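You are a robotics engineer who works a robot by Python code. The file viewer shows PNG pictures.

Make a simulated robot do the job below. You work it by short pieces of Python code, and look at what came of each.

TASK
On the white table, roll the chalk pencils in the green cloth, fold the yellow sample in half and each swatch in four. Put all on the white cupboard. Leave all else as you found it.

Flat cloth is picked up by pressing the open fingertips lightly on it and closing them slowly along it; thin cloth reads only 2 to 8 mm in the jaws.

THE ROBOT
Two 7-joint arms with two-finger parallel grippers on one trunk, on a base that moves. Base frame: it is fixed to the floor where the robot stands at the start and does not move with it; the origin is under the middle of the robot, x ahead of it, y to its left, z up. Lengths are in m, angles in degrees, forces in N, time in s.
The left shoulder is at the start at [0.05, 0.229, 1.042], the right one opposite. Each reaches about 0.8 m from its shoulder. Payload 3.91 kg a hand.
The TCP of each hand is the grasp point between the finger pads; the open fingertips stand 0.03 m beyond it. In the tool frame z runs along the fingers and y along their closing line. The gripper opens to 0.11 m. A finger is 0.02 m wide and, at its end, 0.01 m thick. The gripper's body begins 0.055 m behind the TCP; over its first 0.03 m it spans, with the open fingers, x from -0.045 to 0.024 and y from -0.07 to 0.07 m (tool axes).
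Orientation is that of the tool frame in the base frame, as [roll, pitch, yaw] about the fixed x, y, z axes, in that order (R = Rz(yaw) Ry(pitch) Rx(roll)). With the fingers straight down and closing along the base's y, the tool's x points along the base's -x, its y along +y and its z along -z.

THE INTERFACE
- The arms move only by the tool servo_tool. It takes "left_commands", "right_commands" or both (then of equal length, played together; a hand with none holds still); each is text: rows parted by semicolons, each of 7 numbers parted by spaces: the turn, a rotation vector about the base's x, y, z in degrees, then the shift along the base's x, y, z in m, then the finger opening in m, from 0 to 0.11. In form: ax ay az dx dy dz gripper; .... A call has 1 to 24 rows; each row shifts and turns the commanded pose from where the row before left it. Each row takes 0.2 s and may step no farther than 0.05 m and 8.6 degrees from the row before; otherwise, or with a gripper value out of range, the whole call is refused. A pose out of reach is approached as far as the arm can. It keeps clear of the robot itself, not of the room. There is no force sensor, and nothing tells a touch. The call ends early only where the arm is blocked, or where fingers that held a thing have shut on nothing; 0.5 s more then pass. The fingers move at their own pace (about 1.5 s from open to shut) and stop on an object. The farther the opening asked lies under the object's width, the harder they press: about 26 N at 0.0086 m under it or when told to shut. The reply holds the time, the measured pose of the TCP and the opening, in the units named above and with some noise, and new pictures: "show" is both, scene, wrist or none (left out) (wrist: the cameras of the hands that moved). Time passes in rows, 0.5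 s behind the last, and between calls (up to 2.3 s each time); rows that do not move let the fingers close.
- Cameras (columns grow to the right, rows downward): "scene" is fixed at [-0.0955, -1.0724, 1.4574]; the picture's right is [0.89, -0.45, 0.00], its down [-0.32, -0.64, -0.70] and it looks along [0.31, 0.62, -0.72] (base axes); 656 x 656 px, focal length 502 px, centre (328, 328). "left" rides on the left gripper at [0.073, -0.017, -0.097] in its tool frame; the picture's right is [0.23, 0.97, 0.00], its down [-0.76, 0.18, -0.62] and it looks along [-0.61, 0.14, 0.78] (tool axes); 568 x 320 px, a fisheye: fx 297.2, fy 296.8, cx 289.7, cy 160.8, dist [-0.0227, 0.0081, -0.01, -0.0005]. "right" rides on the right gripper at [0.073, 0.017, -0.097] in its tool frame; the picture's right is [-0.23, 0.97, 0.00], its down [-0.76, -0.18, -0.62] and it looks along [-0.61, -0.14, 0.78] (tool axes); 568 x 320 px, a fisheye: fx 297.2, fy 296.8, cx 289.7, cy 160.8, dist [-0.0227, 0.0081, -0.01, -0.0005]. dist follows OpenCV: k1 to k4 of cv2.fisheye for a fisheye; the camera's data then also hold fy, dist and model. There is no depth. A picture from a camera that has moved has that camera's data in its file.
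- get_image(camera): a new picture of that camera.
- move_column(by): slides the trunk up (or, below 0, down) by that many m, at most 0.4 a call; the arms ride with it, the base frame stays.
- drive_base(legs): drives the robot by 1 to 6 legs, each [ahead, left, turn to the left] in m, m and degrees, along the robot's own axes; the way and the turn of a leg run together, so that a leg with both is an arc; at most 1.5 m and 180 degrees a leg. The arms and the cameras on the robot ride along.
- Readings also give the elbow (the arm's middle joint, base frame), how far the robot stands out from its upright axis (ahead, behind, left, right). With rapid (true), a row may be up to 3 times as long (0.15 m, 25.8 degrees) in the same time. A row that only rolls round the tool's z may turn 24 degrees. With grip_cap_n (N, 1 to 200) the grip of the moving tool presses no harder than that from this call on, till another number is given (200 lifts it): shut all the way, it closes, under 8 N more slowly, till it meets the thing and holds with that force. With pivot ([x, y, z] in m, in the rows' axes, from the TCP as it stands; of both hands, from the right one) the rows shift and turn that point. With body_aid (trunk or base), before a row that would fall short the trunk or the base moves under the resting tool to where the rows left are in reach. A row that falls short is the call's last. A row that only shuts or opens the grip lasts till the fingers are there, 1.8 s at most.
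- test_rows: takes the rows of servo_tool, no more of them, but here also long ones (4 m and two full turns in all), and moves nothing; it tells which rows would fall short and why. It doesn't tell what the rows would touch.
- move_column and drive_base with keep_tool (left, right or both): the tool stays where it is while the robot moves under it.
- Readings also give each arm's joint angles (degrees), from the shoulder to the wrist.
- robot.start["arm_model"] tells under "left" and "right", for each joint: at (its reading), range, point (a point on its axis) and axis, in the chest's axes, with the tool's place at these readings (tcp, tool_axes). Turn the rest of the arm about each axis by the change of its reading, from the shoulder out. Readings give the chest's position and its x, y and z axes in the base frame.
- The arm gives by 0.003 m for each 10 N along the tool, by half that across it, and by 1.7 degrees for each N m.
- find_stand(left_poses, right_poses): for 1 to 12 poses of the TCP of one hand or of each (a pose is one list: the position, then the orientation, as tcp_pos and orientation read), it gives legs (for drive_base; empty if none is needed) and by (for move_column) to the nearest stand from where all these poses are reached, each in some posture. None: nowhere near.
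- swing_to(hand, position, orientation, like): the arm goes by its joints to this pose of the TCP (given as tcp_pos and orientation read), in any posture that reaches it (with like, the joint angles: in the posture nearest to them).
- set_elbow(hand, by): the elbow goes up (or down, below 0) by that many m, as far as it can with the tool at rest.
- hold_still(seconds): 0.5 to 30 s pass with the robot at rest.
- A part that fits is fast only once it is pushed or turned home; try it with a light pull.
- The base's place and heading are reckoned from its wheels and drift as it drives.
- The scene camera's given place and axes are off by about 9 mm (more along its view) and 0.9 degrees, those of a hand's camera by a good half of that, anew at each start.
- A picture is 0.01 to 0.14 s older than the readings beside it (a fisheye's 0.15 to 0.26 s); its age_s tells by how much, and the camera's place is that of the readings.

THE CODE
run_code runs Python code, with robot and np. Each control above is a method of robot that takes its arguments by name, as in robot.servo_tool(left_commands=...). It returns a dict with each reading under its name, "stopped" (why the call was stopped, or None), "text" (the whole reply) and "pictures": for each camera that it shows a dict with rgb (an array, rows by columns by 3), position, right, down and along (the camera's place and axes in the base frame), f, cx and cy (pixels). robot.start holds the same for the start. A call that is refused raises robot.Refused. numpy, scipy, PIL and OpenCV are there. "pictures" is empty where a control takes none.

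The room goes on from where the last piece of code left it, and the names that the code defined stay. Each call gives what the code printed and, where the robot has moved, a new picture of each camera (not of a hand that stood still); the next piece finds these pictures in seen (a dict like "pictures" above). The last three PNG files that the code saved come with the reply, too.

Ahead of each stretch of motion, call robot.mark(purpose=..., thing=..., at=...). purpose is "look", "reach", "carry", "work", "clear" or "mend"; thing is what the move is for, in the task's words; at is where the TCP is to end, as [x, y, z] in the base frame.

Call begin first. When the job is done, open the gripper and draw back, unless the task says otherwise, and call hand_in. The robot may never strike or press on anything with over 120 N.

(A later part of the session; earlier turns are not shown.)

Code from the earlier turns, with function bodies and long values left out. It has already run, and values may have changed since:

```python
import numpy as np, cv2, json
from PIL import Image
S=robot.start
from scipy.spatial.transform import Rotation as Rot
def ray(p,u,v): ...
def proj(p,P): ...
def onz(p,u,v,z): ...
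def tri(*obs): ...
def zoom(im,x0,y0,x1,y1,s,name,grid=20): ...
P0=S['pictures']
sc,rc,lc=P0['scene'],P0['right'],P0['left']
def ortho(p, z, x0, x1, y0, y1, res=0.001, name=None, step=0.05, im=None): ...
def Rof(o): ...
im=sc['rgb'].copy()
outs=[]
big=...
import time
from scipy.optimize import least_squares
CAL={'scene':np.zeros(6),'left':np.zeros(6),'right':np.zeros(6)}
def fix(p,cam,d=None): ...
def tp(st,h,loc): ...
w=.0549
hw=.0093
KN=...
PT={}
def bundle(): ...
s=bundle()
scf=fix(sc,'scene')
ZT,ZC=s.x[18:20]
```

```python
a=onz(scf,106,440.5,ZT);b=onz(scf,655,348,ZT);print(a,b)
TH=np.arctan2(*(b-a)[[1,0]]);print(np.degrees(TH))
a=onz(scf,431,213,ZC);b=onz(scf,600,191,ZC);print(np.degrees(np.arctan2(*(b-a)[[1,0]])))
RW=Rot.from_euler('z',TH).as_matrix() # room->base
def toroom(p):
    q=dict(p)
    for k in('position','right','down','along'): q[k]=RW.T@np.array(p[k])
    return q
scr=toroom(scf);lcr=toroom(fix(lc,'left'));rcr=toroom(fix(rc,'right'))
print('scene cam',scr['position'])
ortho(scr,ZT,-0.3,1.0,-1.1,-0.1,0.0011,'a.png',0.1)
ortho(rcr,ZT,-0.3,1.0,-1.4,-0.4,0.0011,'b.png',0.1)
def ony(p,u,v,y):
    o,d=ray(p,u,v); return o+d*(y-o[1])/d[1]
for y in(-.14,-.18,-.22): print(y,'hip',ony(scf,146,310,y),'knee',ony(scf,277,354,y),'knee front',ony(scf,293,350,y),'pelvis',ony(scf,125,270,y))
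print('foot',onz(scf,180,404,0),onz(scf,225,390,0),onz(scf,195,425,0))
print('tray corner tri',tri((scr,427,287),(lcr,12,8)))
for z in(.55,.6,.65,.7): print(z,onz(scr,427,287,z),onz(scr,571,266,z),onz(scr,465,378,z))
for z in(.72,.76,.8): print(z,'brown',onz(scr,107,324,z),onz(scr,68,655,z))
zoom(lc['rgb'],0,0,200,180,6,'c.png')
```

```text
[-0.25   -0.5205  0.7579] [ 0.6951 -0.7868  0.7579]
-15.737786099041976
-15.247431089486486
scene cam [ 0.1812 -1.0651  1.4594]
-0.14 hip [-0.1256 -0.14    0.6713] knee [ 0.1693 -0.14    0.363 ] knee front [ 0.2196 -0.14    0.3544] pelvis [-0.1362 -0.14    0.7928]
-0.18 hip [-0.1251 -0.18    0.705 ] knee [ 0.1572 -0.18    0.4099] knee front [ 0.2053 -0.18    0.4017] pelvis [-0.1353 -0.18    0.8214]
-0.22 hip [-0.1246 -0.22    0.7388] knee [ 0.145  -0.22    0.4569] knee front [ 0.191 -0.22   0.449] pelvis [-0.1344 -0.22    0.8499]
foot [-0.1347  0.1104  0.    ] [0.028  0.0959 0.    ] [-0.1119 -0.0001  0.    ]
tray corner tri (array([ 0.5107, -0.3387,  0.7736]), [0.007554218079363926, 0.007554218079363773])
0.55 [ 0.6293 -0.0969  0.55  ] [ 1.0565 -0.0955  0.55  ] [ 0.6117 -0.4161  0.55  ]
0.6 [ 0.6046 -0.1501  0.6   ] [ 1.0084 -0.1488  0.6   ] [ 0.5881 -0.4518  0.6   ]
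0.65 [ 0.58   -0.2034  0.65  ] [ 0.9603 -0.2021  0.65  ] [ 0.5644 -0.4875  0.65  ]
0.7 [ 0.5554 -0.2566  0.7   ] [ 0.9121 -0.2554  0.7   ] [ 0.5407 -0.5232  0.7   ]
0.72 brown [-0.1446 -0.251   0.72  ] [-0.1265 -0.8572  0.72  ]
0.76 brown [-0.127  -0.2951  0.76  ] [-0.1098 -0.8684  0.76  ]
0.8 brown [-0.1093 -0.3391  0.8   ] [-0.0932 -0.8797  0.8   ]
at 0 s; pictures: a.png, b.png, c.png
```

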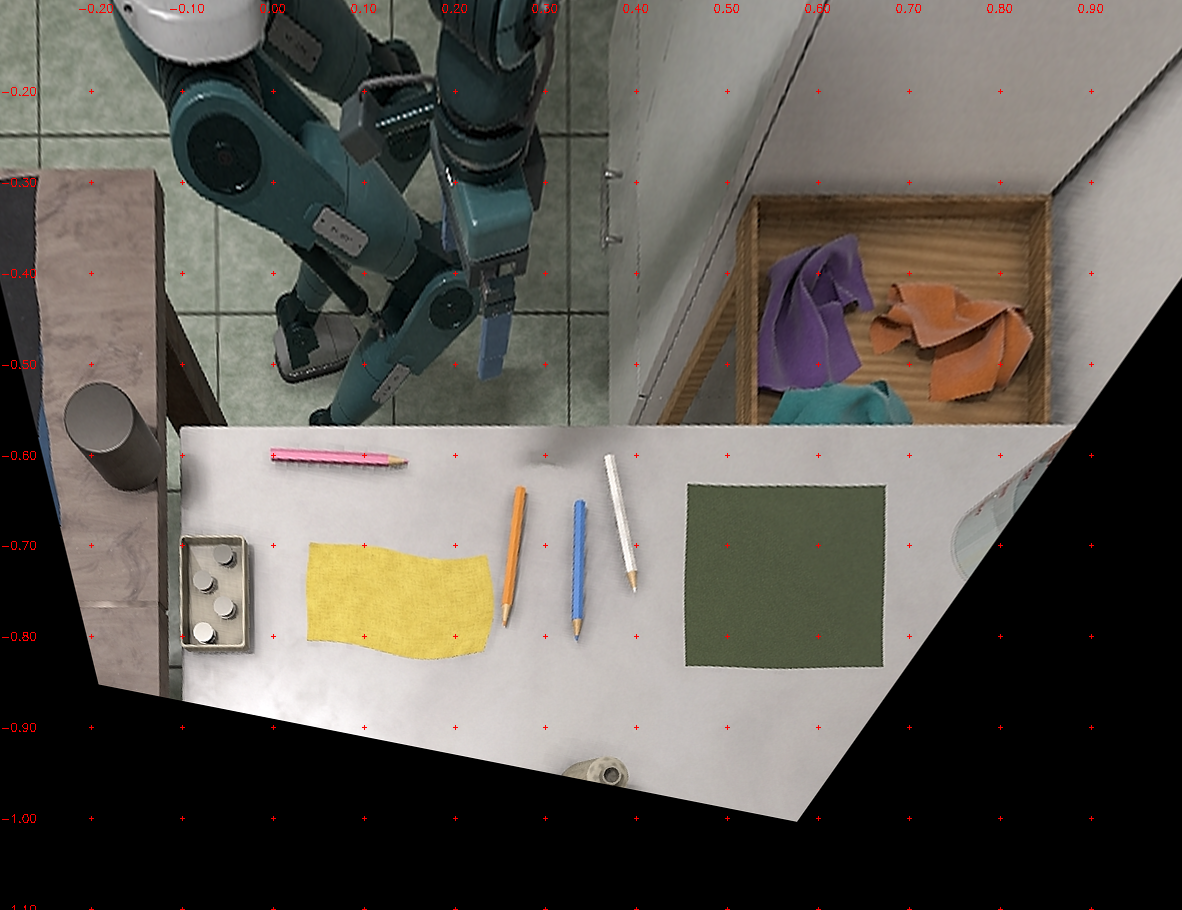

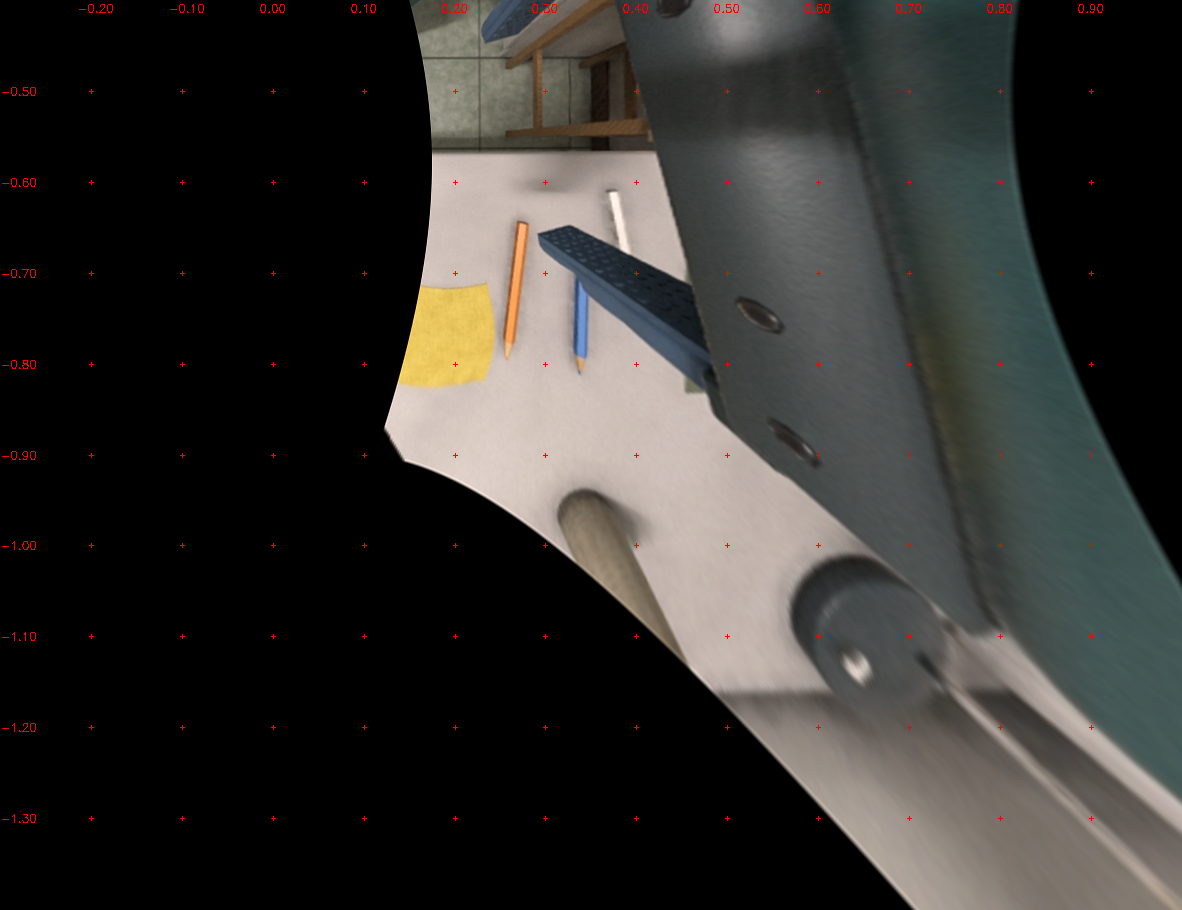

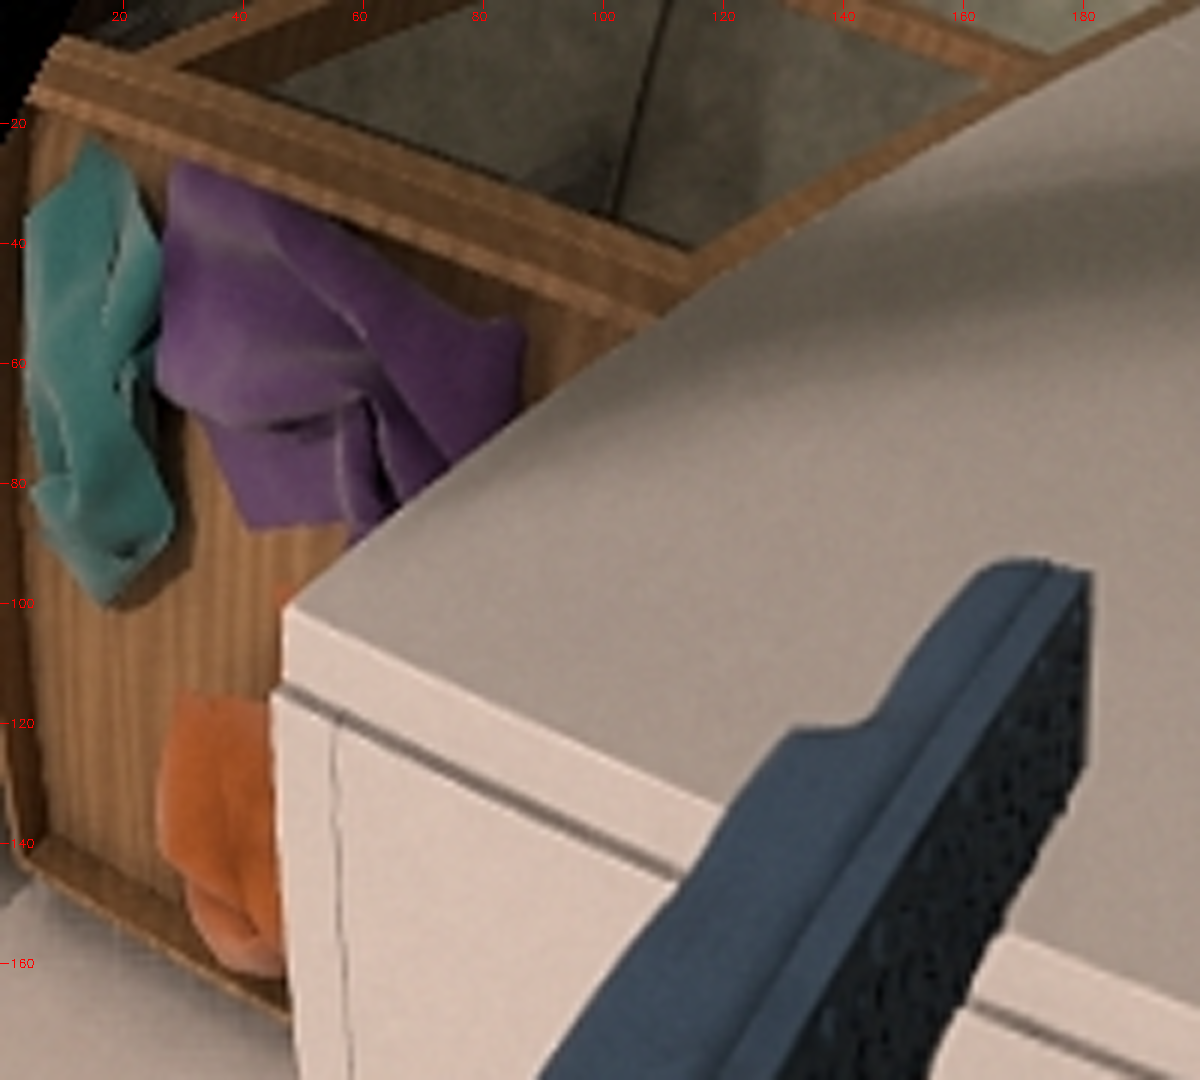

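```python
AM=S['arm_model']
def rod(a,t):
    K=np.array([[0,-a[2],a[1]],[a[2],0,-a[0]],[-a[1],a[0],0]]);return np.eye(3)+np.sin(t)*K+(1-np.cos(t))*K@K
def fk(h,q):
    m=AM[h];R=np.eye(3);t=np.zeros(3);pts=[];axs=[]
    for i in range(7):
        a=np.array(m['axis'][i]);a=a/np.linalg.norm(a);p=np.array(m['point'][i])
        pts.append(R@p+t);axs.append(R@a)
        Ri=rod(a,np.radians(q[i]-m['at'][i]));ti=p-Ri@p
        t=R@ti+t;R=R@Ri
    return R@np.array(m['tcp'])+t,R@np.array(m['tool_axes']).T,np.array(pts),np.array(axs)
def ik(h,p,R,q0=None,it=150):
    m=AM[h];lo,hi=np.array(m['range']).T;q=np.array(m['at'] if q0 is None else q0,float);mid=(lo+hi)/2
    for k in range(it):
        t,Rc,pts,axs=fk(h,q)
        e=np.r_[p-t,.3*Rot.from_matrix(R@Rc.T).as_rotvec()]
        J=np.vstack([np.cross(axs,t-pts).T,.3*axs.T])
        Ji=J.T@np.linalg.inv(J@J.T+1e-4*np.eye(6))
        z=(q-mid)/((hi-lo)/2)
        dq=Ji@e+((np.eye(7)-Ji@J)@(-.3*z**5) if k<it-30 else 0)
        dq*=min(1,.25/np.abs(dq).max()) if np.abs(dq).max()>0 else 1
        q=np.clip(q+np.degrees(dq),lo,hi)
    return q,np.linalg.norm(e),np.min(np.minimum(q-lo,hi-q)),pts
# tool orientation in room axes: psi = direction of tool x (camera side) in degrees from +u; lean = [to +u, to +v] of the hand's body
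def Rt(psi,lu=0,lv=0):
    x=np.array([np.cos(np.radians(psi)),np.sin(np.radians(psi)),0]);z=np.array([0,0,-1.]);R=np.stack([x,np.cross(z,x),z],1)
    return Rot.from_rotvec(np.radians([-lv,lu,0])).as_matrix()@R
def chk(stand,h,p,R,q0=None):
    u,v,hd,zc=stand;Rc=Rot.from_euler('z',hd,degrees=True).as_matrix()
    q,e,mg,pts=ik(h,Rc.T@(np.array(p)-[u,v,zc]),Rc.T@R,q0)
    return q,e,mg,Rc@pts[3]+[u,v,zc]
QL=[60,20,-50,80,-50,70,-40];QR=[60,20,50,80,50,70,40]
for stand in[(.31,-.32,-90,1.10),(.31,-.32,-72,1.10),(.31,-.32,-72,1.2)]:
    print(stand)
    for n,h,p,R in[('pink','right',(.075,-.603,.79),Rt(180)),('pink0','right',(.075,-.603,.79),Rt(0)),('place','right',(.565,-.70,.80),Rt(180)),('place0','right',(.565,-.70,.80),Rt(0)),('orange','right',(.265,-.71,.79),Rt(85)),
        ('white','left',(.385,-.675,.79),Rt(100)),('placeL','left',(.565,-.70,.80),Rt(0)),
        ('farR','right',(.49,-.815,.79),Rt(180)),('farL','left',(.64,-.815,.79),Rt(0)),('nearL','left',(.64,-.65,.79),Rt(0)),
        ('tray','left',(.66,-.36,.66),Rt(90)),('tray','left',(.88,-.42,.66),Rt(120)),('yel','right',(.06,-.75,.79),Rt(90))]:
        q,e,mg,el=chk(stand,h,p,R,QL if h=='left' else QR);print('  ',n,h,np.round(q),'err %.3f margin %.0f'%(e,mg),np.round(el,2))
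```

```text
(0.31, -0.32, -90, 1.1)
   pink right [  2. -23.  15. 137. 144. 115.  50.] err 0.099 margin 0 [ 0.2  -0.4   0.81]
   pink0 right [ 19. -23.  31. 136. 115. 115. 172.] err 0.257 margin 0 [ 0.19 -0.48  0.83]
   place right [ 35. -23. -37.  57. 164. 112. 142.] err 0.291 margin 0 [ 0.21 -0.54  0.88]
   place0 right [ 53. -23.  12.  42.  93. 115. 172.] err 0.747 margin 0 [ 0.2  -0.6   0.93]
   orange right [ 12. -23.  -8. 105. 142. 115. 172.] err 0.122 margin 0 [ 0.2  -0.45  0.83]
   white left [  80.   30. -103.  115. -105.   78.  -82.] err 0.000 margin 29 [ 0.68 -0.64  1.05]
   placeL left [  64.   62.  -81.  118. -107.   83.  146.] err 0.000 margin 26 [ 0.8  -0.52  1.03]
   farR right [ 51. -23. -15.  39. 164. 100. 129.] err 0.234 margin 0 [ 0.21 -0.6   0.94]
   farL left [ 74.  55. -88.  86. -99.  78. 123.] err 0.000 margin 37 [ 0.78 -0.56  1.05]
   nearL left [  46.   78.  -67.  124. -109.   78.  136.] err 0.000 margin 20 [ 0.84 -0.43  1.05]
   tray left [  -8.   91.  -84.  135. -164.   44.  -88.] err 0.108 margin 0 [ 0.85 -0.37  1.08]
   tray left [  19.  102.  -96.   99.  -80.   13. -161.] err 0.000 margin 11 [ 0.85 -0.35  1.14]
   yel right [ 27. -23.  26. 106. 143. 115. 146.] err 0.029 margin 0 [ 0.19 -0.52  0.85]
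(0.31, -0.32, -72, 1.1)
   pink right [111. -18. 147. 144. 126.  48. -26.] err 0.039 margin 0 [ 0.28 -0.68  1.19]
   pink0 right [111. -17. 147. 144. 126.  47. 153.] err 0.040 margin 0 [ 0.27 -0.69  1.19]
   place right [ 34. -23. -26.  68. 164. 113. 144.] err 0.143 margin 0 [ 0.28 -0.56  0.88]
   place0 right [ 40. -23.  11.  84.  85. 115. 172.] err 0.642 margin 0 [ 0.28 -0.59  0.89]
   orange right [  9. -23.   6. 121. 140. 115. 172.] err 0.105 margin 0 [ 0.24 -0.47  0.82]
   white left [  82.    8. -104.   99. -100.   76.  -95.] err 0.000 margin 31 [ 0.66 -0.58  1.05]
   placeL left [  78.   35.  -94.  101. -102.   81.  139.] err 0.000 margin 33 [ 0.78 -0.49  1.04]
   farR right [ 43. -23.  -8.  60. 164. 107. 128.] err 0.052 margin 0 [ 0.29 -0.6   0.91]
   farL left [ 80.  24. -95.  63. -95.  78. 112.] err 0.000 margin 37 [ 0.73 -0.54  1.05]
   nearL left [  72.   51.  -90.  109. -106.   81.  132.] err 0.000 margin 34 [ 0.82 -0.42  1.03]
   tray left [   2.   83.  -70.  132. -152.   53. -128.] err 0.000 margin 12 [ 0.84 -0.21  1.04]
   tray left [  17.   87.  -64.   96. -101.   44. -155.] err 0.000 margin 17 [ 0.84 -0.22  1.07]
   yel right [109. -18. 135. 121.  93.  48. 101.] err 0.000 margin 5 [ 0.27 -0.69  1.18]
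(0.31, -0.32, -72, 1.2)
   pink right [ 86. -22. 147. 134. 140.  55. -22.] err 0.000 margin 0 [ 0.3  -0.68  1.16]
   pink0 right [ 86. -22. 147. 134. 140.  55. 158.] err 0.000 margin 0 [ 0.3  -0.68  1.17]
   place right [ 30. -23. -24.  55. 164.  96. 144.] err 0.125 margin 0 [ 0.28 -0.55  0.97]
   place0 right [163. -23. 147. 144. 164.  -4. 172.] err 0.769 margin 0 [ 0.24 -0.5   1.47]
   orange right [  2. -23.  12. 110. 147. 103. 172.] err 0.096 margin 0 [ 0.23 -0.43  0.91]
   white left [  68.    6. -106.   88. -113.   72.  -99.] err 0.000 margin 29 [ 0.65 -0.56  1.08]
   placeL left [  61.   32.  -90.   91. -115.   76.  135.] err 0.000 margin 37 [ 0.76 -0.48  1.07]
   farR right [ 41. -23.  -5.  45. 164.  90. 129.] err 0.033 margin 0 [ 0.29 -0.59  1.  ]
   farL left [  68.   17.  -92.   49. -101.   70.  106.] err 0.000 margin 40 [ 0.7  -0.54  1.09]
   nearL left [  55.   46.  -85.   99. -117.   74.  128.] err 0.000 margin 41 [ 0.8  -0.41  1.07]
   tray left [   6.   69.  -79.  112. -157.   47. -128.] err 0.000 margin 7 [ 0.82 -0.23  1.07]
   tray left [  29.   72.  -85.   77.  -99.   34. -159.] err 0.000 margin 13 [ 0.84 -0.26  1.1 ]
   yel right [ 89. -18. 134. 110. 109.  50.  99.] err 0.000 margin 5 [ 0.28 -0.7   1.18]
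at 0 s; pictures: none, as the robot has not moved
```

```python
QL=[70,20,-80,80,-90,80,-60];QR=[70,20,-80,80,-90,80,-60]
for stand in[(.31,-.32,-90,1.10),(.31,-.32,-76,1.12),(.33,-.30,-70,1.12)]:
    print(stand)
    for n,h,p,R in[('pink','right',(.075,-.603,.79),Rt(180)),('pink0','right',(.075,-.603,.79),Rt(0)),('place','right',(.565,-.70,.80),Rt(180)),('place0','right',(.565,-.70,.80),Rt(0)),('orange','right',(.265,-.71,.79),Rt(85)),
        ('farR','right',(.49,-.815,.79),Rt(180)),('farR90','right',(.49,-.815,.79),Rt(90)),('farL','left',(.64,-.815,.79),Rt(0)),('farL90','left',(.64,-.815,.79),Rt(90)),
        ('tray','left',(.66,-.36,.66),Rt(160)),('tray','left',(.88,-.42,.66),Rt(160)),('yel','right',(.06,-.75,.79),Rt(90)),('yelL','left',(.22,-.8,.79),Rt(0))]:
        q,e,mg,el=chk(stand,h,p,R,QL if h=='left' else QR);print('  ',n,h,np.round(q),'err %.3f margin %.0f'%(e,mg),np.round(el,2))
```

```text
(0.31, -0.32, -90, 1.1)
   pink right [ 117.   49. -147.  137. -109.   49. -172.] err 0.078 margin 0 [-0.15 -0.56  1.18]
   pink0 right [  61.   68.  -88.  137. -116.   81.  -19.] err 0.000 margin 7 [-0.2  -0.49  1.03]
   place right [  77.  -23. -100.   42.  -95.   80. -172.] err 0.202 margin 0 [ 0.22 -0.64  1.04]
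   place0 right [  73.  -23.  -92.   42. -105.   84.  -13.] err 0.133 margin 0 [ 0.22 -0.64  1.02]
   orange right [  82.   23. -103.  105. -102.   77.  -91.] err 0.000 margin 38 [-0.02 -0.66  1.05]
   farR right [  77.  -23.  -99.   22.  -93.   78. -172.] err 0.284 margin 0 [ 0.22 -0.64  1.03]
   farR90 right [  76.  -23.  -93.   26.  -99.   81. -124.] err 0.135 margin 0 [ 0.22 -0.64  1.03]
   farL left [  86.   54. -106.   87.  -91.   70. -172.] err 0.339 margin 0 [ 0.78 -0.57  1.08]
   farL90 left [  77.   55.  -93.   86.  -97.   76. -147.] err 0.000 margin 25 [ 0.78 -0.56  1.06]
   tray left [  -7.   91.  -85.  135. -164.   44.  -18.] err 0.108 margin 0 [ 0.85 -0.37  1.08]
   tray left [   7.  102.  -86.   99.  -75.   11. -124.] err 0.000 margin 45 [ 0.85 -0.37  1.14]
   yel right [  76.   55.  -95.  106. -102.   77. -127.] err 0.000 margin 38 [-0.16 -0.56  1.05]
   yelL left [  82.   -7. -103.   60.  -90.   75. -172.] err 0.157 margin 0 [ 0.48 -0.67  1.06]
(0.31, -0.32, -76, 1.12)
   pink right [  59.   86.  -99.  144. -125.   69. -172.] err 0.105 margin 0 [-0.19 -0.53  1.1 ]
   pink0 right [  25.   86.  -65.  144. -125.   71.  -13.] err 0.000 margin 0 [-0.19 -0.52  1.09]
   place right [  80.  -17. -104.   57.  -91.   75. -172.] err 0.047 margin 0 [ 0.28 -0.67  1.07]
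   place0 right [ 76. -16. -98.  57. -99.  79.  -1.] err 0.000 margin 7 [ 0.27 -0.67  1.05]
   orange right [  74.   41. -100.  116. -110.   78.  -83.] err 0.000 margin 28 [-0.03 -0.7   1.05]
   farR right [  80.   -6. -103.   50.  -91.   74. -172.] err 0.140 margin 0 [ 0.22 -0.7   1.06]
   farR90 right [  77.   -6.  -97.   50.  -96.   77. -109.] err 0.000 margin 17 [ 0.22 -0.7   1.05]
   farL left [  82.   29. -103.   68.  -90.   71. -172.] err 0.381 margin 0 [ 0.74 -0.55  1.08]
   farL90 left [  78.   30.  -97.   67.  -95.   74. -155.] err 0.000 margin 17 [ 0.74 -0.54  1.06]
   tray left [ -14.   82.  -59.  129. -158.   50.  -53.] err 0.000 margin 6 [ 0.84 -0.23  1.06]
   tray left [   9.   89.  -64.   94.  -99.   35. -114.] err 0.000 margin 50 [ 0.85 -0.25  1.1 ]
   yel right [  58.   76.  -81.  116. -107.   73. -124.] err 0.000 margin 28 [-0.17 -0.58  1.07]
   yelL left [  76.  -23. -103.   34.  -93.   76. -172.] err 0.285 margin 0 [ 0.47 -0.61  1.05]
(0.33, -0.3, -70, 1.12)
   pink right [ -42.  130.  -21.  143. -141.   28. -156.] err 0.000 margin 1 [-0.05 -0.64  1.25]
   pink0 right [  17.   99.  -63.  143. -124.   57.  -14.] err 0.000 margin 1 [-0.16 -0.53  1.15]
   place right [  82.   -4. -105.   68.  -92.   74. -172.] err 0.025 margin 0 [ 0.28 -0.7   1.07]
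   place0 right [ 79.  -4. -99.  68. -97.  78.   3.] err 0.000 margin 19 [ 0.27 -0.7   1.06]
   orange right [  70.   53.  -95.  119. -111.   78.  -87.] err 0.000 margin 25 [-0.03 -0.68  1.05]
   farR right [  81.    7. -104.   60.  -90.   73. -172.] err 0.123 margin 0 [ 0.22 -0.72  1.07]
   farR90 right [  78.    8.  -98.   60.  -96.   76. -106.] err 0.000 margin 31 [ 0.22 -0.72  1.05]
   farL left [  80.   13. -100.   51.  -90.   74. -172.] err 0.416 margin 0 [ 0.71 -0.53  1.06]
   farL90 left [  78.   13.  -96.   50.  -93.   76. -162.] err 0.000 margin 10 [ 0.71 -0.53  1.06]
   tray left [   2.   73.  -65.  128. -151.   61.  -63.] err 0.000 margin 13 [ 0.84 -0.18  1.01]
   tray left [  26.   80.  -71.   94. -107.   48. -111.] err 0.000 margin 50 [ 0.86 -0.2   1.06]
   yel right [  42.   86.  -68.  115. -105.   69. -128.] err 0.000 margin 29 [-0.15 -0.56  1.09]
   yelL left [  73.  -23. -103.   23.  -96.   76. -172.] err 0.420 margin 0 [ 0.52 -0.56  1.04]
at 0 s; pictures: none, as the robot has not moved
```

```python
from scipy.interpolate import PchipInterpolator
from scipy.spatial.transform import Slerp
ST=dict(S)
def upd(r):
    global ST
    for k,v in r.items():
        if k!='pictures': ST[k]=v
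    return r
def pose(h,st=None):
    st=st or ST
    return RW.T@np.array(st[h+'_tcp_pos']),RW.T@Rof(st[h+'_orientation'])
def desc(R):
    z=R[:,2];lu=np.degrees(np.arctan2(-z[0],-z[2]));lv=np.degrees(np.arctan2(-z[1],-z[2]))
    ax=np.cross([0,0,-1.],z);s=np.linalg.norm(ax);R0=Rot.from_rotvec(-ax/max(s,1e-9)*np.arctan2(s,-z[2])).as_matrix()@R
    return np.round([np.degrees(np.arctan2(R0[1,0],R0[0,0])),lu,lv],1)
def rep(hs=('left','right')):
    for h in hs:
        p,R=pose(h);print(h,p,desc(R),'w',ST[h+'_gripper_width'],'q',ST[h+'_joint angles'],'elbow',np.round(RW.T@np.array(ST[h+'_elbow']),2),'off cmd',np.round((p-CMD[h][0])*1000,1))
CMD={h:[*pose(h),.11] for h in('left','right')}
def sync(h): CMD[h][0],CMD[h][1]=pose(h)
def path(h,wps):
    # wps: (pos,R,grip,n rows); None keeps. smooth through the points
    p,R,g=CMD[h];T=[0];Ps=[p];Rs=[R];Gs=[g]
    for a,b,c,n in wps:
        Ps.append(Ps[-1] if a is None else np.array(a,float));Rs.append(Rs[-1] if b is None else b);Gs.append(Gs[-1] if c is None else c);T.append(T[-1]+n)
    t=np.arange(1,T[-1]+1)
    Tp=[-1]+T+[T[-1]+1]
    P=PchipInterpolator(Tp,[Ps[0]]+Ps+[Ps[-1]])(t) if T[-1]>3 else np.array([np.interp(t,T,np.array(Ps)[:,i]) for i in range(3)]).T
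    Rr=Slerp(T,Rot.from_matrix(Rs))(t).as_matrix();G=np.interp(t,T,Gs)
    return list(zip(P,Rr,G))
def rows(h,seq,start=None):
    p,R,_=start or CMD[h];out=[]
    for P,Rr,G in seq:
        rv=np.degrees(RW@Rot.from_matrix(Rr@R.T).as_rotvec());d=RW@(P-p)
        out.append((rv,d,G));p,R=P,Rr
    return out
def fmt(rs): return ';'.join('%.3f %.3f %.3f %.5f %.5f %.5f %.4f'%(*a,*b,min(max(g,0),.11)) for a,b,g in rs)
def play(seqs,test=False,**kw):
    n=max(len(s) for s in seqs.values())
    seqs={h:s+[s[-1]]*(n-len(s)) for h,s in seqs.items()}
    RS={h:rows(h,s) for h,s in seqs.items()}
    for h,rs in RS.items():
        ma=max(np.linalg.norm(a) for a,b,g in rs);md=max(np.linalg.norm(b) for a,b,g in rs)
        if not kw.get('rapid'): assert ma<8.6 and md<.05,(h,ma,md)
    if test:
        k=int(np.ceil(n/24));idx=sorted(set(list(range(k-1,n,k))+[n-1]))[-24:]
        r=robot.test_rows(**{h+'_commands':fmt(rows(h,[s[i] for i in idx])) for h,s in seqs.items()});print(r['text']);return r
    for i in range(0,n,24):
        r=upd(robot.servo_tool(**{h+'_commands':fmt(rs[i:i+24]) for h,rs in RS.items()},**kw))
        for h,s in seqs.items(): CMD[h]=list(s[min(i+23,n-1)])
        if r['stopped']:
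            print('STOPPED',r['stopped'],r['text'])
            for h in seqs: sync(h)
            break
    return r
def go(left=None,right=None,**kw):
    return play({h:path(h,w) for h,w in(('left',left),('right',right)) if w},**kw)
def mark(purpose,thing,at): robot.mark(purpose=purpose,thing=thing,at=[float(x) for x in RW@np.array(at)])
def pic(c):
    r=robot.get_image(camera=c);upd(r);raw=r['pictures'][c];q=toroom(fix(raw,c));q['raw']=raw;q['st']=dict(ST);return q
dz=ZT+.0055
PEN={'pink':(onz(scr,167,446.3,dz),onz(scr,261.5,434.3,dz)),'orange':(onz(scr,340,436.5,dz),onz(scr,349.6,531,dz)),'blue':(onz(scr,381.5,437.5,dz),onz(scr,408,531,dz)),'white':(onz(scr,392.3,408.5,dz),onz(scr,438.5,487,dz))}
for k,(a,b) in PEN.items(): print(k,a,b,(a+b)/2,np.linalg.norm(b-a),np.degrees(np.arctan2(*(b-a)[[1,0]])))
for i in range(3):
    r=robot.get_image(camera='right');print({k:v for k,v in r.items() if k not in('pictures',)})
rep()
a,b=PEN['pink'];c=a+(b-a)*.47
go(right=[((c[0],c[1],ZT+.07),Rt(177.5),.04,8),((c[0],c[1],ZT+.03),None,None,3)],test=True);
```

```text
pink [-0.0006 -0.6031  0.7634] [ 0.1486 -0.6111  0.7634] [ 0.074  -0.6071  0.7634] 0.14941649858453546 -3.0771674405420595
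orange [ 0.2715 -0.6403  0.7634] [ 0.2534 -0.7909  0.7634] [ 0.2624 -0.7156  0.7634] 0.15160509328413332 -96.86511800137319
blue [ 0.3359 -0.6553  0.7634] [ 0.3326 -0.8067  0.7634] [ 0.3343 -0.731   0.7634] 0.15142722180119816 -91.22223667953901
white [ 0.3681 -0.6051  0.7634] [ 0.396  -0.7532  0.7634] [ 0.3821 -0.6792  0.7634] 0.1507623041719332 -79.35378687445422
{'stopped': None, 'text': 'taken', 'taken': ''}
{'stopped': None, 'text': 'taken', 'taken': ''}
{'stopped': None, 'text': 'taken', 'taken': ''}
left [0.4145 0.0456 0.9803] [-164.1    0.1   -0.3] w 0.1098 q [100.3, 1.5, -78.7, 82.2, -81.2, 103.0, -97.1] elbow [0.28 0.31 1.1 ] off cmd [0. 0. 0.]
right [ 0.2117 -0.5509  0.9126] [-164.6    0.3   -0.2] w 0.1098 q [97.4, 32.7, 78.8, 114.3, 81.0, 94.0, 32.4] elbow [ 0.4  -0.32  1.08] off cmd [0. 0. 0.]
every row is in reach
at 0 s; pictures: scene
```

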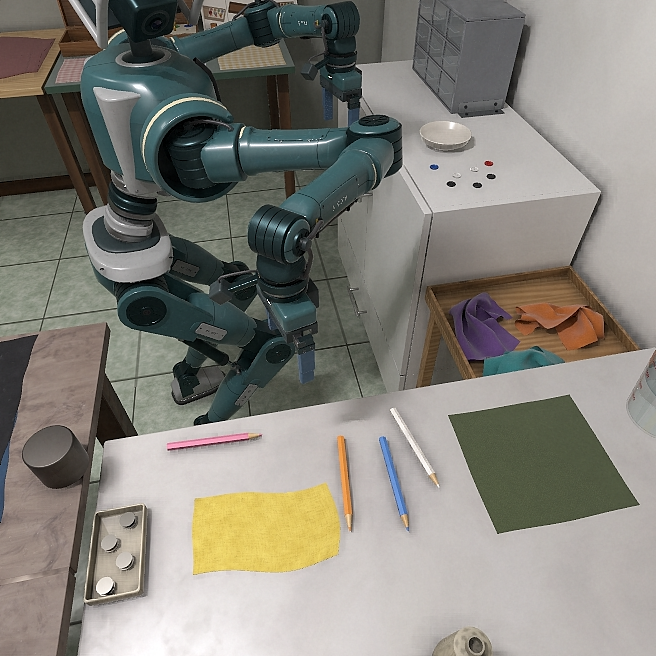

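```python
def pic(c):
    r=robot.get_image(camera=c);raw=r['pictures'][c];q=toroom(fix(raw,c));q['raw']=raw;q['st']=dict(ST);return q
mark('reach','pink chalk pencil',(c[0],c[1],ZT+.031))
t0=time.time()
r=go(right=[((c[0],c[1],ZT+.06),Rt(177),.04,8)])
print(r['text'],time.time()-t0);rep(['right'])
A1=pic('right');B1=pic('scene')
ortho(A1,ZT+.0055,-0.15,0.3,-0.85,-0.5,0.0005,'a.png',0.05)
zoom(B1['rgb'],140,340,300,480,6,'b.png',10)
```

```text
clock: 2.0
left_tcp_pos: [0.4114, -0.0685, 0.9802]
left_orientation: [179.7, 0.0, -179.8]
left_gripper_width: 0.1098
left_joint angles: [100.2, 1.5, -78.7, 82.2, -81.2, 102.9, -97.1]
left_elbow: [0.355, 0.2181, 1.102]
right_tcp_pos: [-0.0974, -0.6026, 0.817]
right_orientation: [-180.0, 0.2, 161.4]
right_gripper_width: 0.0403
right_joint angles: [97.4, 60.7, 92.9, 105.0, 89.0, 80.2, 33.1]
right_elbow: [0.183, -0.5089, 1.0588]
right joints allow a turn about the tool's z of: [130.0, -200.0]
trunk travel left (down, up): [-0.262, 0.241]
robot x, y, heading: [0.0003, 0.0013, -0.3]
stands out: [0.46, 0.3, 0.3, 0.67]
chest position: [0.0001, -0.0002, 1.0425]
chest axes: [[1.0, 0.0, -0.0001], [0.0, 1.0, 0.0], [0.0001, 0.0, 1.0]] 1.4601733684539795
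right [ 0.0697 -0.6064  0.817 ] [177.1  -0.2   0. ] w 0.0403 q [97.4, 60.7, 92.9, 105.0, 89.0, 80.2, 33.1] elbow [ 0.31 -0.44  1.06] off cmd [ 0.1  0.4 -0.9]
at 2 s; pictures: scene, right, a.png, b.png
```

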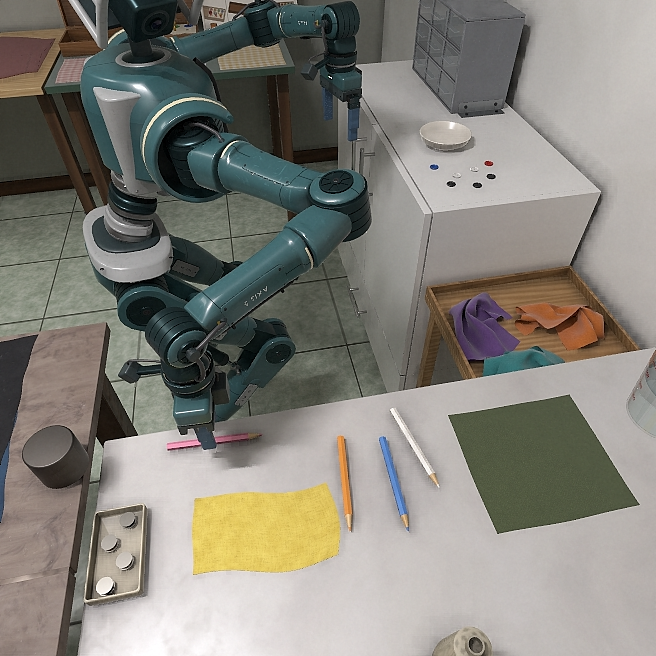

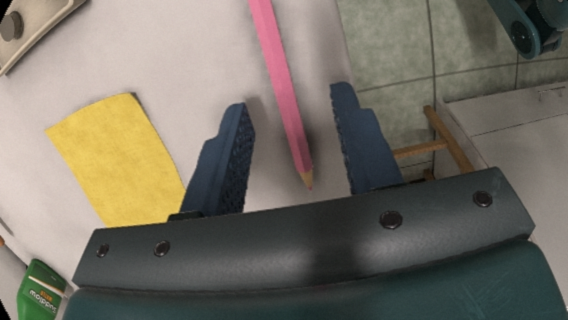

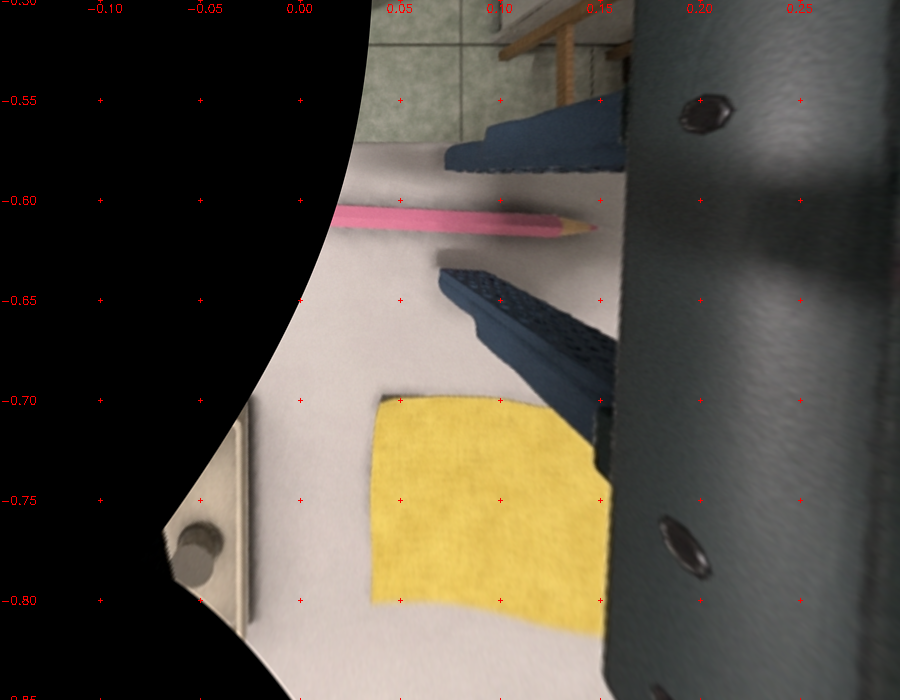

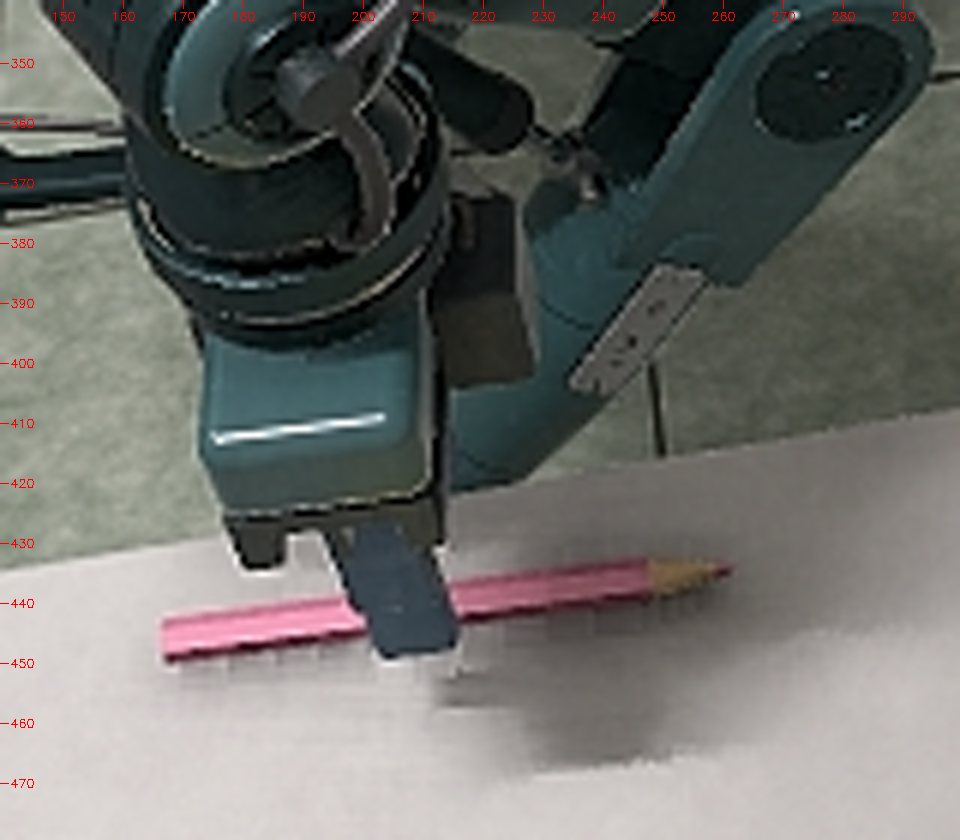

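```python
zoom(A1['rgb'],30,70,350,210,4,'a.png',10)
PT['pink tip']=(0,.005,[('scene',sc,(261.5,434.3)),('right',A1['raw'],(309.3,190))])
PT['y3']=(0,.001,[('scene',sc,(192.7,573.6)),('right',A1['raw'],(45.3,129.3))])
PT['y4']=(0,.002,[('scene',sc,(194,497.5)),('right',A1['raw'],(131.5,92.7))])
KN+=[('scene',sc,tp(ST,'right',[.0093,-.028,.03]),(202.6,449.3),1.5),('scene',sc,tp(ST,'right',[-.0093,-.028,.03]),(215.3,448),1.5)]
s=bundle();print(np.round(s.fun[18:],1))
```

```text
scene [-0.0618 -0.7315  0.5201] [-0.0169  0.0052 -0.0091]
left [0.1935 0.0666 0.1165] [ 0.0004 -0.0047 -0.0016]
right [-0.4421 -0.3003 -0.2711] [-0.0004  0.0038  0.0017]
planes [0.7597 0.8478] [0.0015 0.0028] cost 10.425584038427111 max res 1.2576568194285755
[ 0.3  0.2 -0.3  0.3  0.6 -0.9 -0.6  0.5 -0.3 -0.2  0.4 -0.  -0.2  0.1
 -0.1  0.  -0.6 -0.1 -0.  -0.2 -0.   0.4  0.1  0.1  0.1 -0.1  0.2 -0.4
 -0.1 -0.6  0.3 -0.3 -0.3 -0.2 -0.1  0.1  0.1  0.1  0.1 -0.2 -0.3 -0.
 -0.3  0.4  0.2  0.4 -0.3 -0.3 -0.2  0.2  0.2 -0.1 -0.2 -0.2 -0.2 -0.
 -0.3  0.5 -0.1  0.2  0.   0.1  0.9 -0.9  0.2 -0.7 -0.2  0.8  0.3  0.1
 -0.5 -0.1  0.1  0.4  0.4  1.3  0.5 -0.4]
at 2 s; pictures: a.png
```

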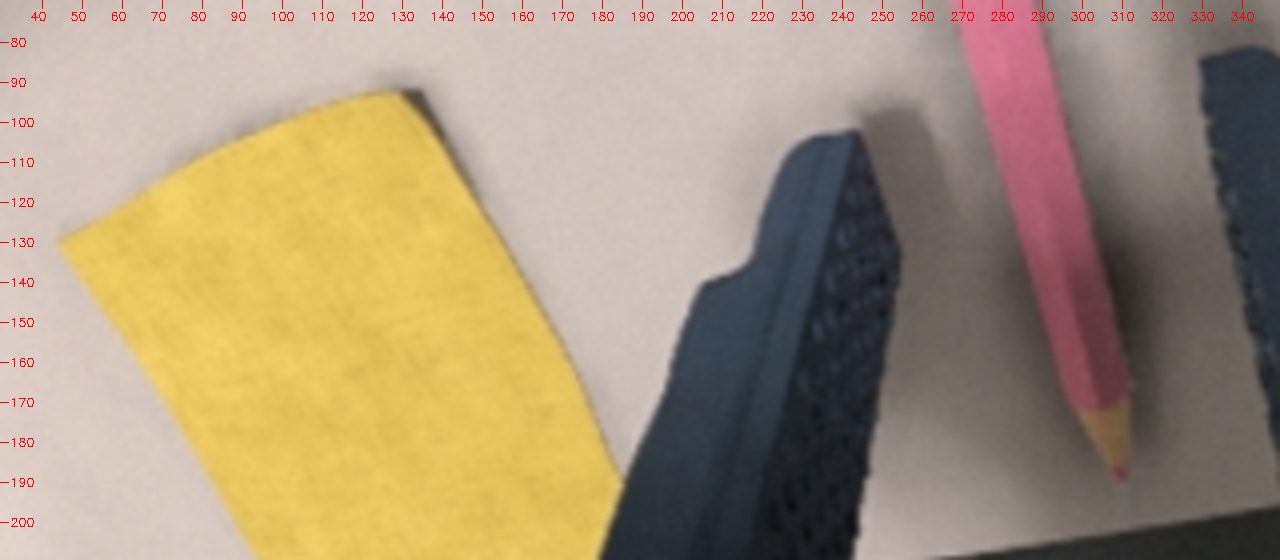

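```python
ZT=0.760
scr=toroom(fix(sc,'scene'))
c=np.array([0.0700,-0.6085])
r=go(right=[((c[0],c[1],ZT+.0325),Rt(177),.026,4)]);rep(['right'])
r=go(right=[(None,None,0,1)],grip_cap_n=12);rep(['right'])
mark('carry','pink chalk pencil',(0.56,-0.72,ZT+.035))
r=go(right=[((c[0]+.02,c[1]+.02,ZT+.16),None,None,6)]);rep(['right'])
```

```text
right [ 0.0701 -0.6079  0.7925] [177.1  -0.1  -0.1] w 0.0262 q [97.7, 61.8, 97.2, 103.8, 89.8, 75.7, 33.2] elbow [ 0.31 -0.44  1.06] off cmd [0.1 0.6 0. ]
right [ 0.0702 -0.6078  0.7925] [177.1  -0.1  -0.1] w 0.0118 q [97.7, 61.8, 97.2, 103.9, 89.8, 75.6, 33.2] elbow [ 0.31 -0.44  1.06] off cmd [0.2 0.7 0. ]
right [ 0.0909 -0.588   0.9196] [177.   -0.2   0. ] w 0.0118 q [95.6, 55.3, 76.0, 109.0, 84.0, 98.0, 33.6] elbow [ 0.34 -0.42  1.07] off cmd [ 0.9  0.5 -0.4]
at 6 s; pictures: scene, right
```

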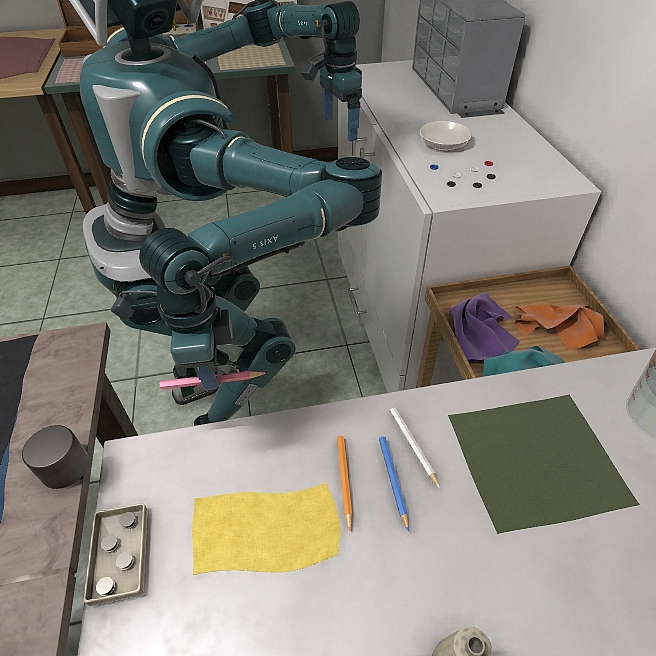

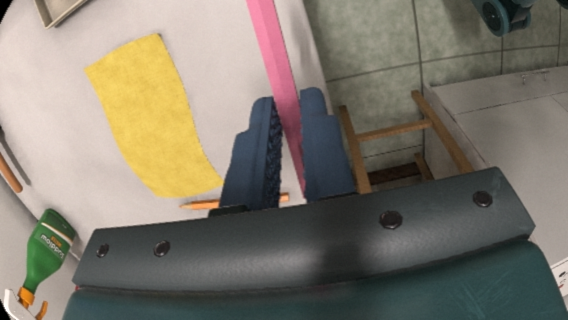

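```python
A2=pic('right')
print('spray base',onz(A2,58,215,ZT),onz(A2,75,238,ZT),'tool',onz(A2,18,190,ZT))
print(chk((0,0,15.7,1.042),'right',RW.T@np.array([.30,-.33,.95]),Rt(72+15.7),QR))
mark('carry','pink chalk pencil',RW.T@np.array([.30,-.33,.95]))
try:
    r=upd(robot.swing_to(hand='right',position=[.30,-.33,.95],orientation=[180,0,72],like=[70,55,-85,125,-105,85,-10]));print(r['text']);sync('right')
except robot.Refused as e: print('refused',e)
```

```text
spray base [ 0.2314 -1.0736  0.76  ] [ 0.2977 -1.0905  0.76  ] tool [ 0.1522 -1.1442  0.76  ]
(array([101.786 ,  84.4144, -79.9808, 131.5143, -74.3392, 105.3189,
       -22.683 ]), np.float64(5.610679641965859e-16), np.float64(9.681100229222253), array([ 0.2392, -0.4891,  1.0556]))
refused it found no way there; nothing moved
at 6 s; pictures: scene
```

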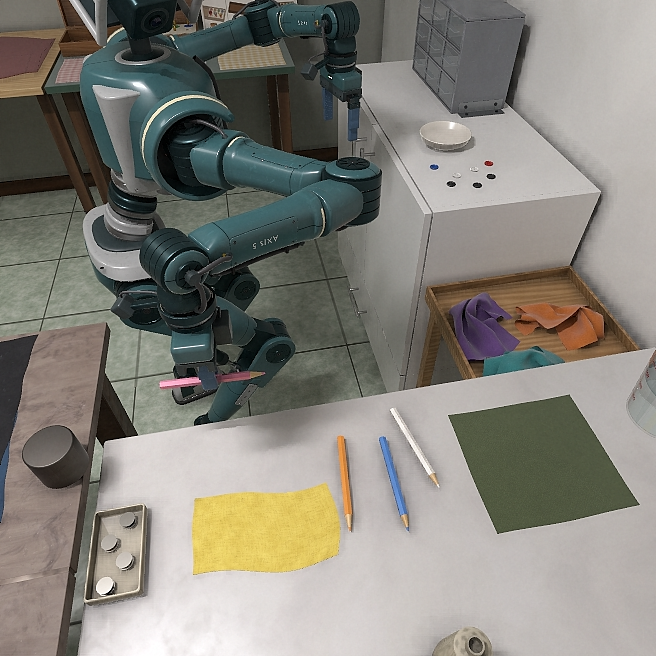

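```python
for P in([.40,-.40,.93],[.45,-.44,.93],[.48,-.50,.93],[.48,-.58,.93]):
    q,e,mg,el=chk((0,0,0,1.042),'right',P,Rt(72),QR);print(P,np.round(q),e,mg)
    mark('carry','pink chalk pencil',RW.T@np.array(P))
    try:
        r=upd(robot.swing_to(hand='right',position=P,orientation=[180,0,72],like=[float(x) for x in q]));print(r['text']);sync('right');break
    except robot.Refused as e: print('refused',e)
```

```text
[0.4, -0.4, 0.93] [103.  78. -91. 106. -84. 101. -43.] 1.5310926201329971e-16 14.202181835066156
refused it found no way there; nothing moved
[0.45, -0.44, 0.93] [105.  72. -96.  90. -85.  99. -53.] 4.911847664323234e-16 15.959956749189814
refused it found no way there; nothing moved
[0.48, -0.5, 0.93] [105.  67. -97.  73. -86.  98. -67.] 2.92008038700902e-16 16.698821880139462
refused it found no way there; nothing moved
[0.48, -0.58, 0.93] [104.  65. -97.  55. -89.  98. -83.] 4.711849524335568e-16 16.656319755399522
refused it found no way there; nothing moved
at 6 s; pictures: scene
```

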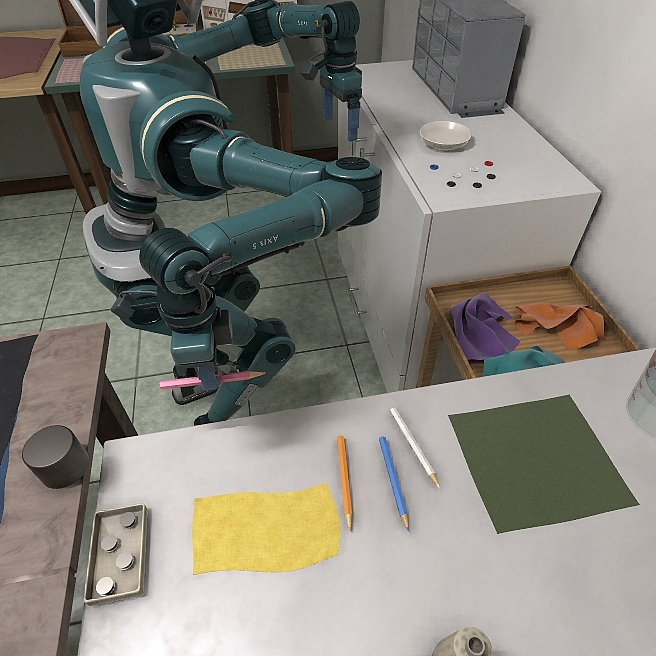

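```python
q0=np.array(ST['right_joint angles'],float);CH=np.array(ST['chest position'])
QRF=[75,50,-85,115,85,-85,0]
def swingcheck(qa,qb,n=14):
    pa=fk('right',qa)[0]+CH;pb=fk('right',qb)[0]+CH;dev=0;sink=0;clr=1
    for s_ in np.linspace(0,1,n):
        t,R,pts,_=fk('right',qa+(qb-qa)*s_);t=t+CH;pts=pts+CH
        d=pb-pa;k=np.clip((t-pa)@d/(d@d),0,1);dev=max(dev,np.linalg.norm(t-pa-k*d));sink=max(sink,min(pa[2],pb[2])-t[2])
        for X,rad in((t,.10),(pts[5],.07),(pts[3],.06),((pts[3]+pts[5])/2,.05),((t+pts[5])/2,.11)):
            Y=RW.T@X
            def box(lo,hi): return np.linalg.norm(np.maximum(np.maximum(np.array(lo)-Y,Y-np.array(hi)),0))
            clr=min(clr,box((-.1,-1.2,0),(1,-.57,.775))-rad,box((.53,-.2,0),(1,.8,.89))-rad,box((-.8,-1.2,0),(-.11,-.29,.86))-rad,box((.73,-.8,0),(.9,-.6,.95))-rad,box((.55,-.6,0),(1,-.2,.68))-rad,
                    np.hypot(X[0]+.03,X[1])-.19-rad, np.linalg.norm(X[:2]-[.41,-.07])-.1-rad)
    return dev,sink,clr
Pf=np.array([.34,-.38,.95])
qf,e,mg,el=chk((0,0,0,1.042),'right',Pf,Rt(252),QRF);print(np.round(qf),e,mg,swingcheck(q0,qf))
rng=np.random.default_rng(0);best=[]
def cost(qm):
    a=swingcheck(q0,qm,9);b=swingcheck(qm,qf,9)
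    L=np.linalg.norm(fk('right',qm)[0]-fk('right',q0)[0])+np.linalg.norm(fk('right',qm)[0]-fk('right',qf)[0])
    return L+sum(20*(max(x[0]-.16,0)+max(x[1]-.02,0)+max(.04-x[2],0)) for x in(a,b)),a,b
qm=np.array([30,35,0,90,85,0,(q0[6]+qf[6])/2]);cb=cost(qm)
for i in range(1500):
    qq=qm+rng.normal(0,6 if i<900 else 2,7)*[1,1,1,1,1,1,0];qq[3]=min(qq[3],135);qq[1]=max(qq[1],-10);cc=cost(qq)
    if cc[0]<cb[0]: qm,cb=qq,cc
print(np.round(qm),cb,fk('right',qm)[0]+CH,fk('right',qm)[2][3]+CH)
```

```text
[  99.   85.  -80.  120.  101. -106.  -35.] 2.9818463460075957e-16 8.89845331653224 (np.float64(0.6074358281761766), 0, np.float64(0.0020070982816546568))
[  21.    2.  146.  123.  113. -162.   -1.] (np.float64(1.3948859907131013), (np.float64(0.15964116090861505), np.float64(1.1102230246251565e-16), np.float64(0.03994236657289288)), (np.float64(0.198129030367304), 0, np.float64(0.03935676359300902))) [ 0.0733 -0.348   0.7982] [ 0.1457 -0.2493  0.751 ]
at 6 s; pictures: none, as the robot has not moved
```

```python
lo,hi=np.array(AM['right']['range']).T
Pf=np.array([.42,-.42,.93])
qf=np.array([80,70,-70,98,95,-95,0.])
def ik0(h,p,R,q0):
    m=AM[h];lo,hi=np.array(m['range']).T;q=np.array(q0,float)
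    for k in range(60):
        t,Rc,pts,axs=fk(h,q);e=np.r_[p-t,.3*Rot.from_matrix(R@Rc.T).as_rotvec()]
        J=np.vstack([np.cross(axs,t-pts).T,.3*axs.T]);dq=J.T@np.linalg.solve(J@J.T+1e-4*np.eye(6),e)
        q=np.clip(q+np.degrees(dq*min(1,.25/max(np.abs(dq).max(),1e-9))),lo,hi)
    return q,np.linalg.norm(e)
qf,e=ik0('right',Pf-CH,Rt(252),qf);print(np.round(qf),e)
res=[]
for seed in([30,35,0,90,85,0],[60,55,0,60,85,0],[10,50,0,110,85,0],[70,40,0,30,85,0]):
    qm=np.array(seed+[(q0[6]+qf[6])/2]);cb=cost(qm)
    for i in range(700):
        qq=np.clip(qm+rng.normal(0,6 if i<400 else 2,7)*[1,1,1,1,1,1,0],lo+10,hi-10);cc=cost(qq)
        if cc[0]<cb[0]: qm,cb=qq,cc
    print(np.round(qm),round(cb[0],2),np.round(cb[1:],3).tolist(),fk('right',qm)[0]+CH,fk('right',qm)[2][3]+CH);res.append(qm)
```

```text
[  84.   75.  -69.  100.   91. -105.  -47.] 2.1710003599484596e-16
[-17.  22. 137. 106.  95. -96.  -7.] 1.41 [[0.158, 0.0, 0.044], [0.159, 0.0, -0.0]] [-0.0591 -0.6301  0.9791] [-0.0466 -0.3567  0.7797]
[ 81. 123.  -6.  14. 148. -94.  -7.] 1.95 [[0.16, 0.0, 0.044], [0.159, 0.0, -0.0]] [-0.1096 -0.7632  1.2893] [-0.1107 -0.4908  1.0928]
[-21.  35. 126.  74. 142. -87.  -7.] 1.63 [[0.146, 0.0, 0.043], [0.161, 0.0, -0.004]] [-0.0588 -0.6758  1.0669] [-0.0469 -0.4207  0.8214]
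[ 92.  14.  56.  33. -28.  74.  -7.] 1.94 [[0.15, 0.0, 0.044], [0.16, 0.0, -0.0]] [ 0.4969 -0.5774  1.3214] [ 0.3456 -0.3219  1.0696]
at 6 s; pictures: none, as the robot has not moved
```

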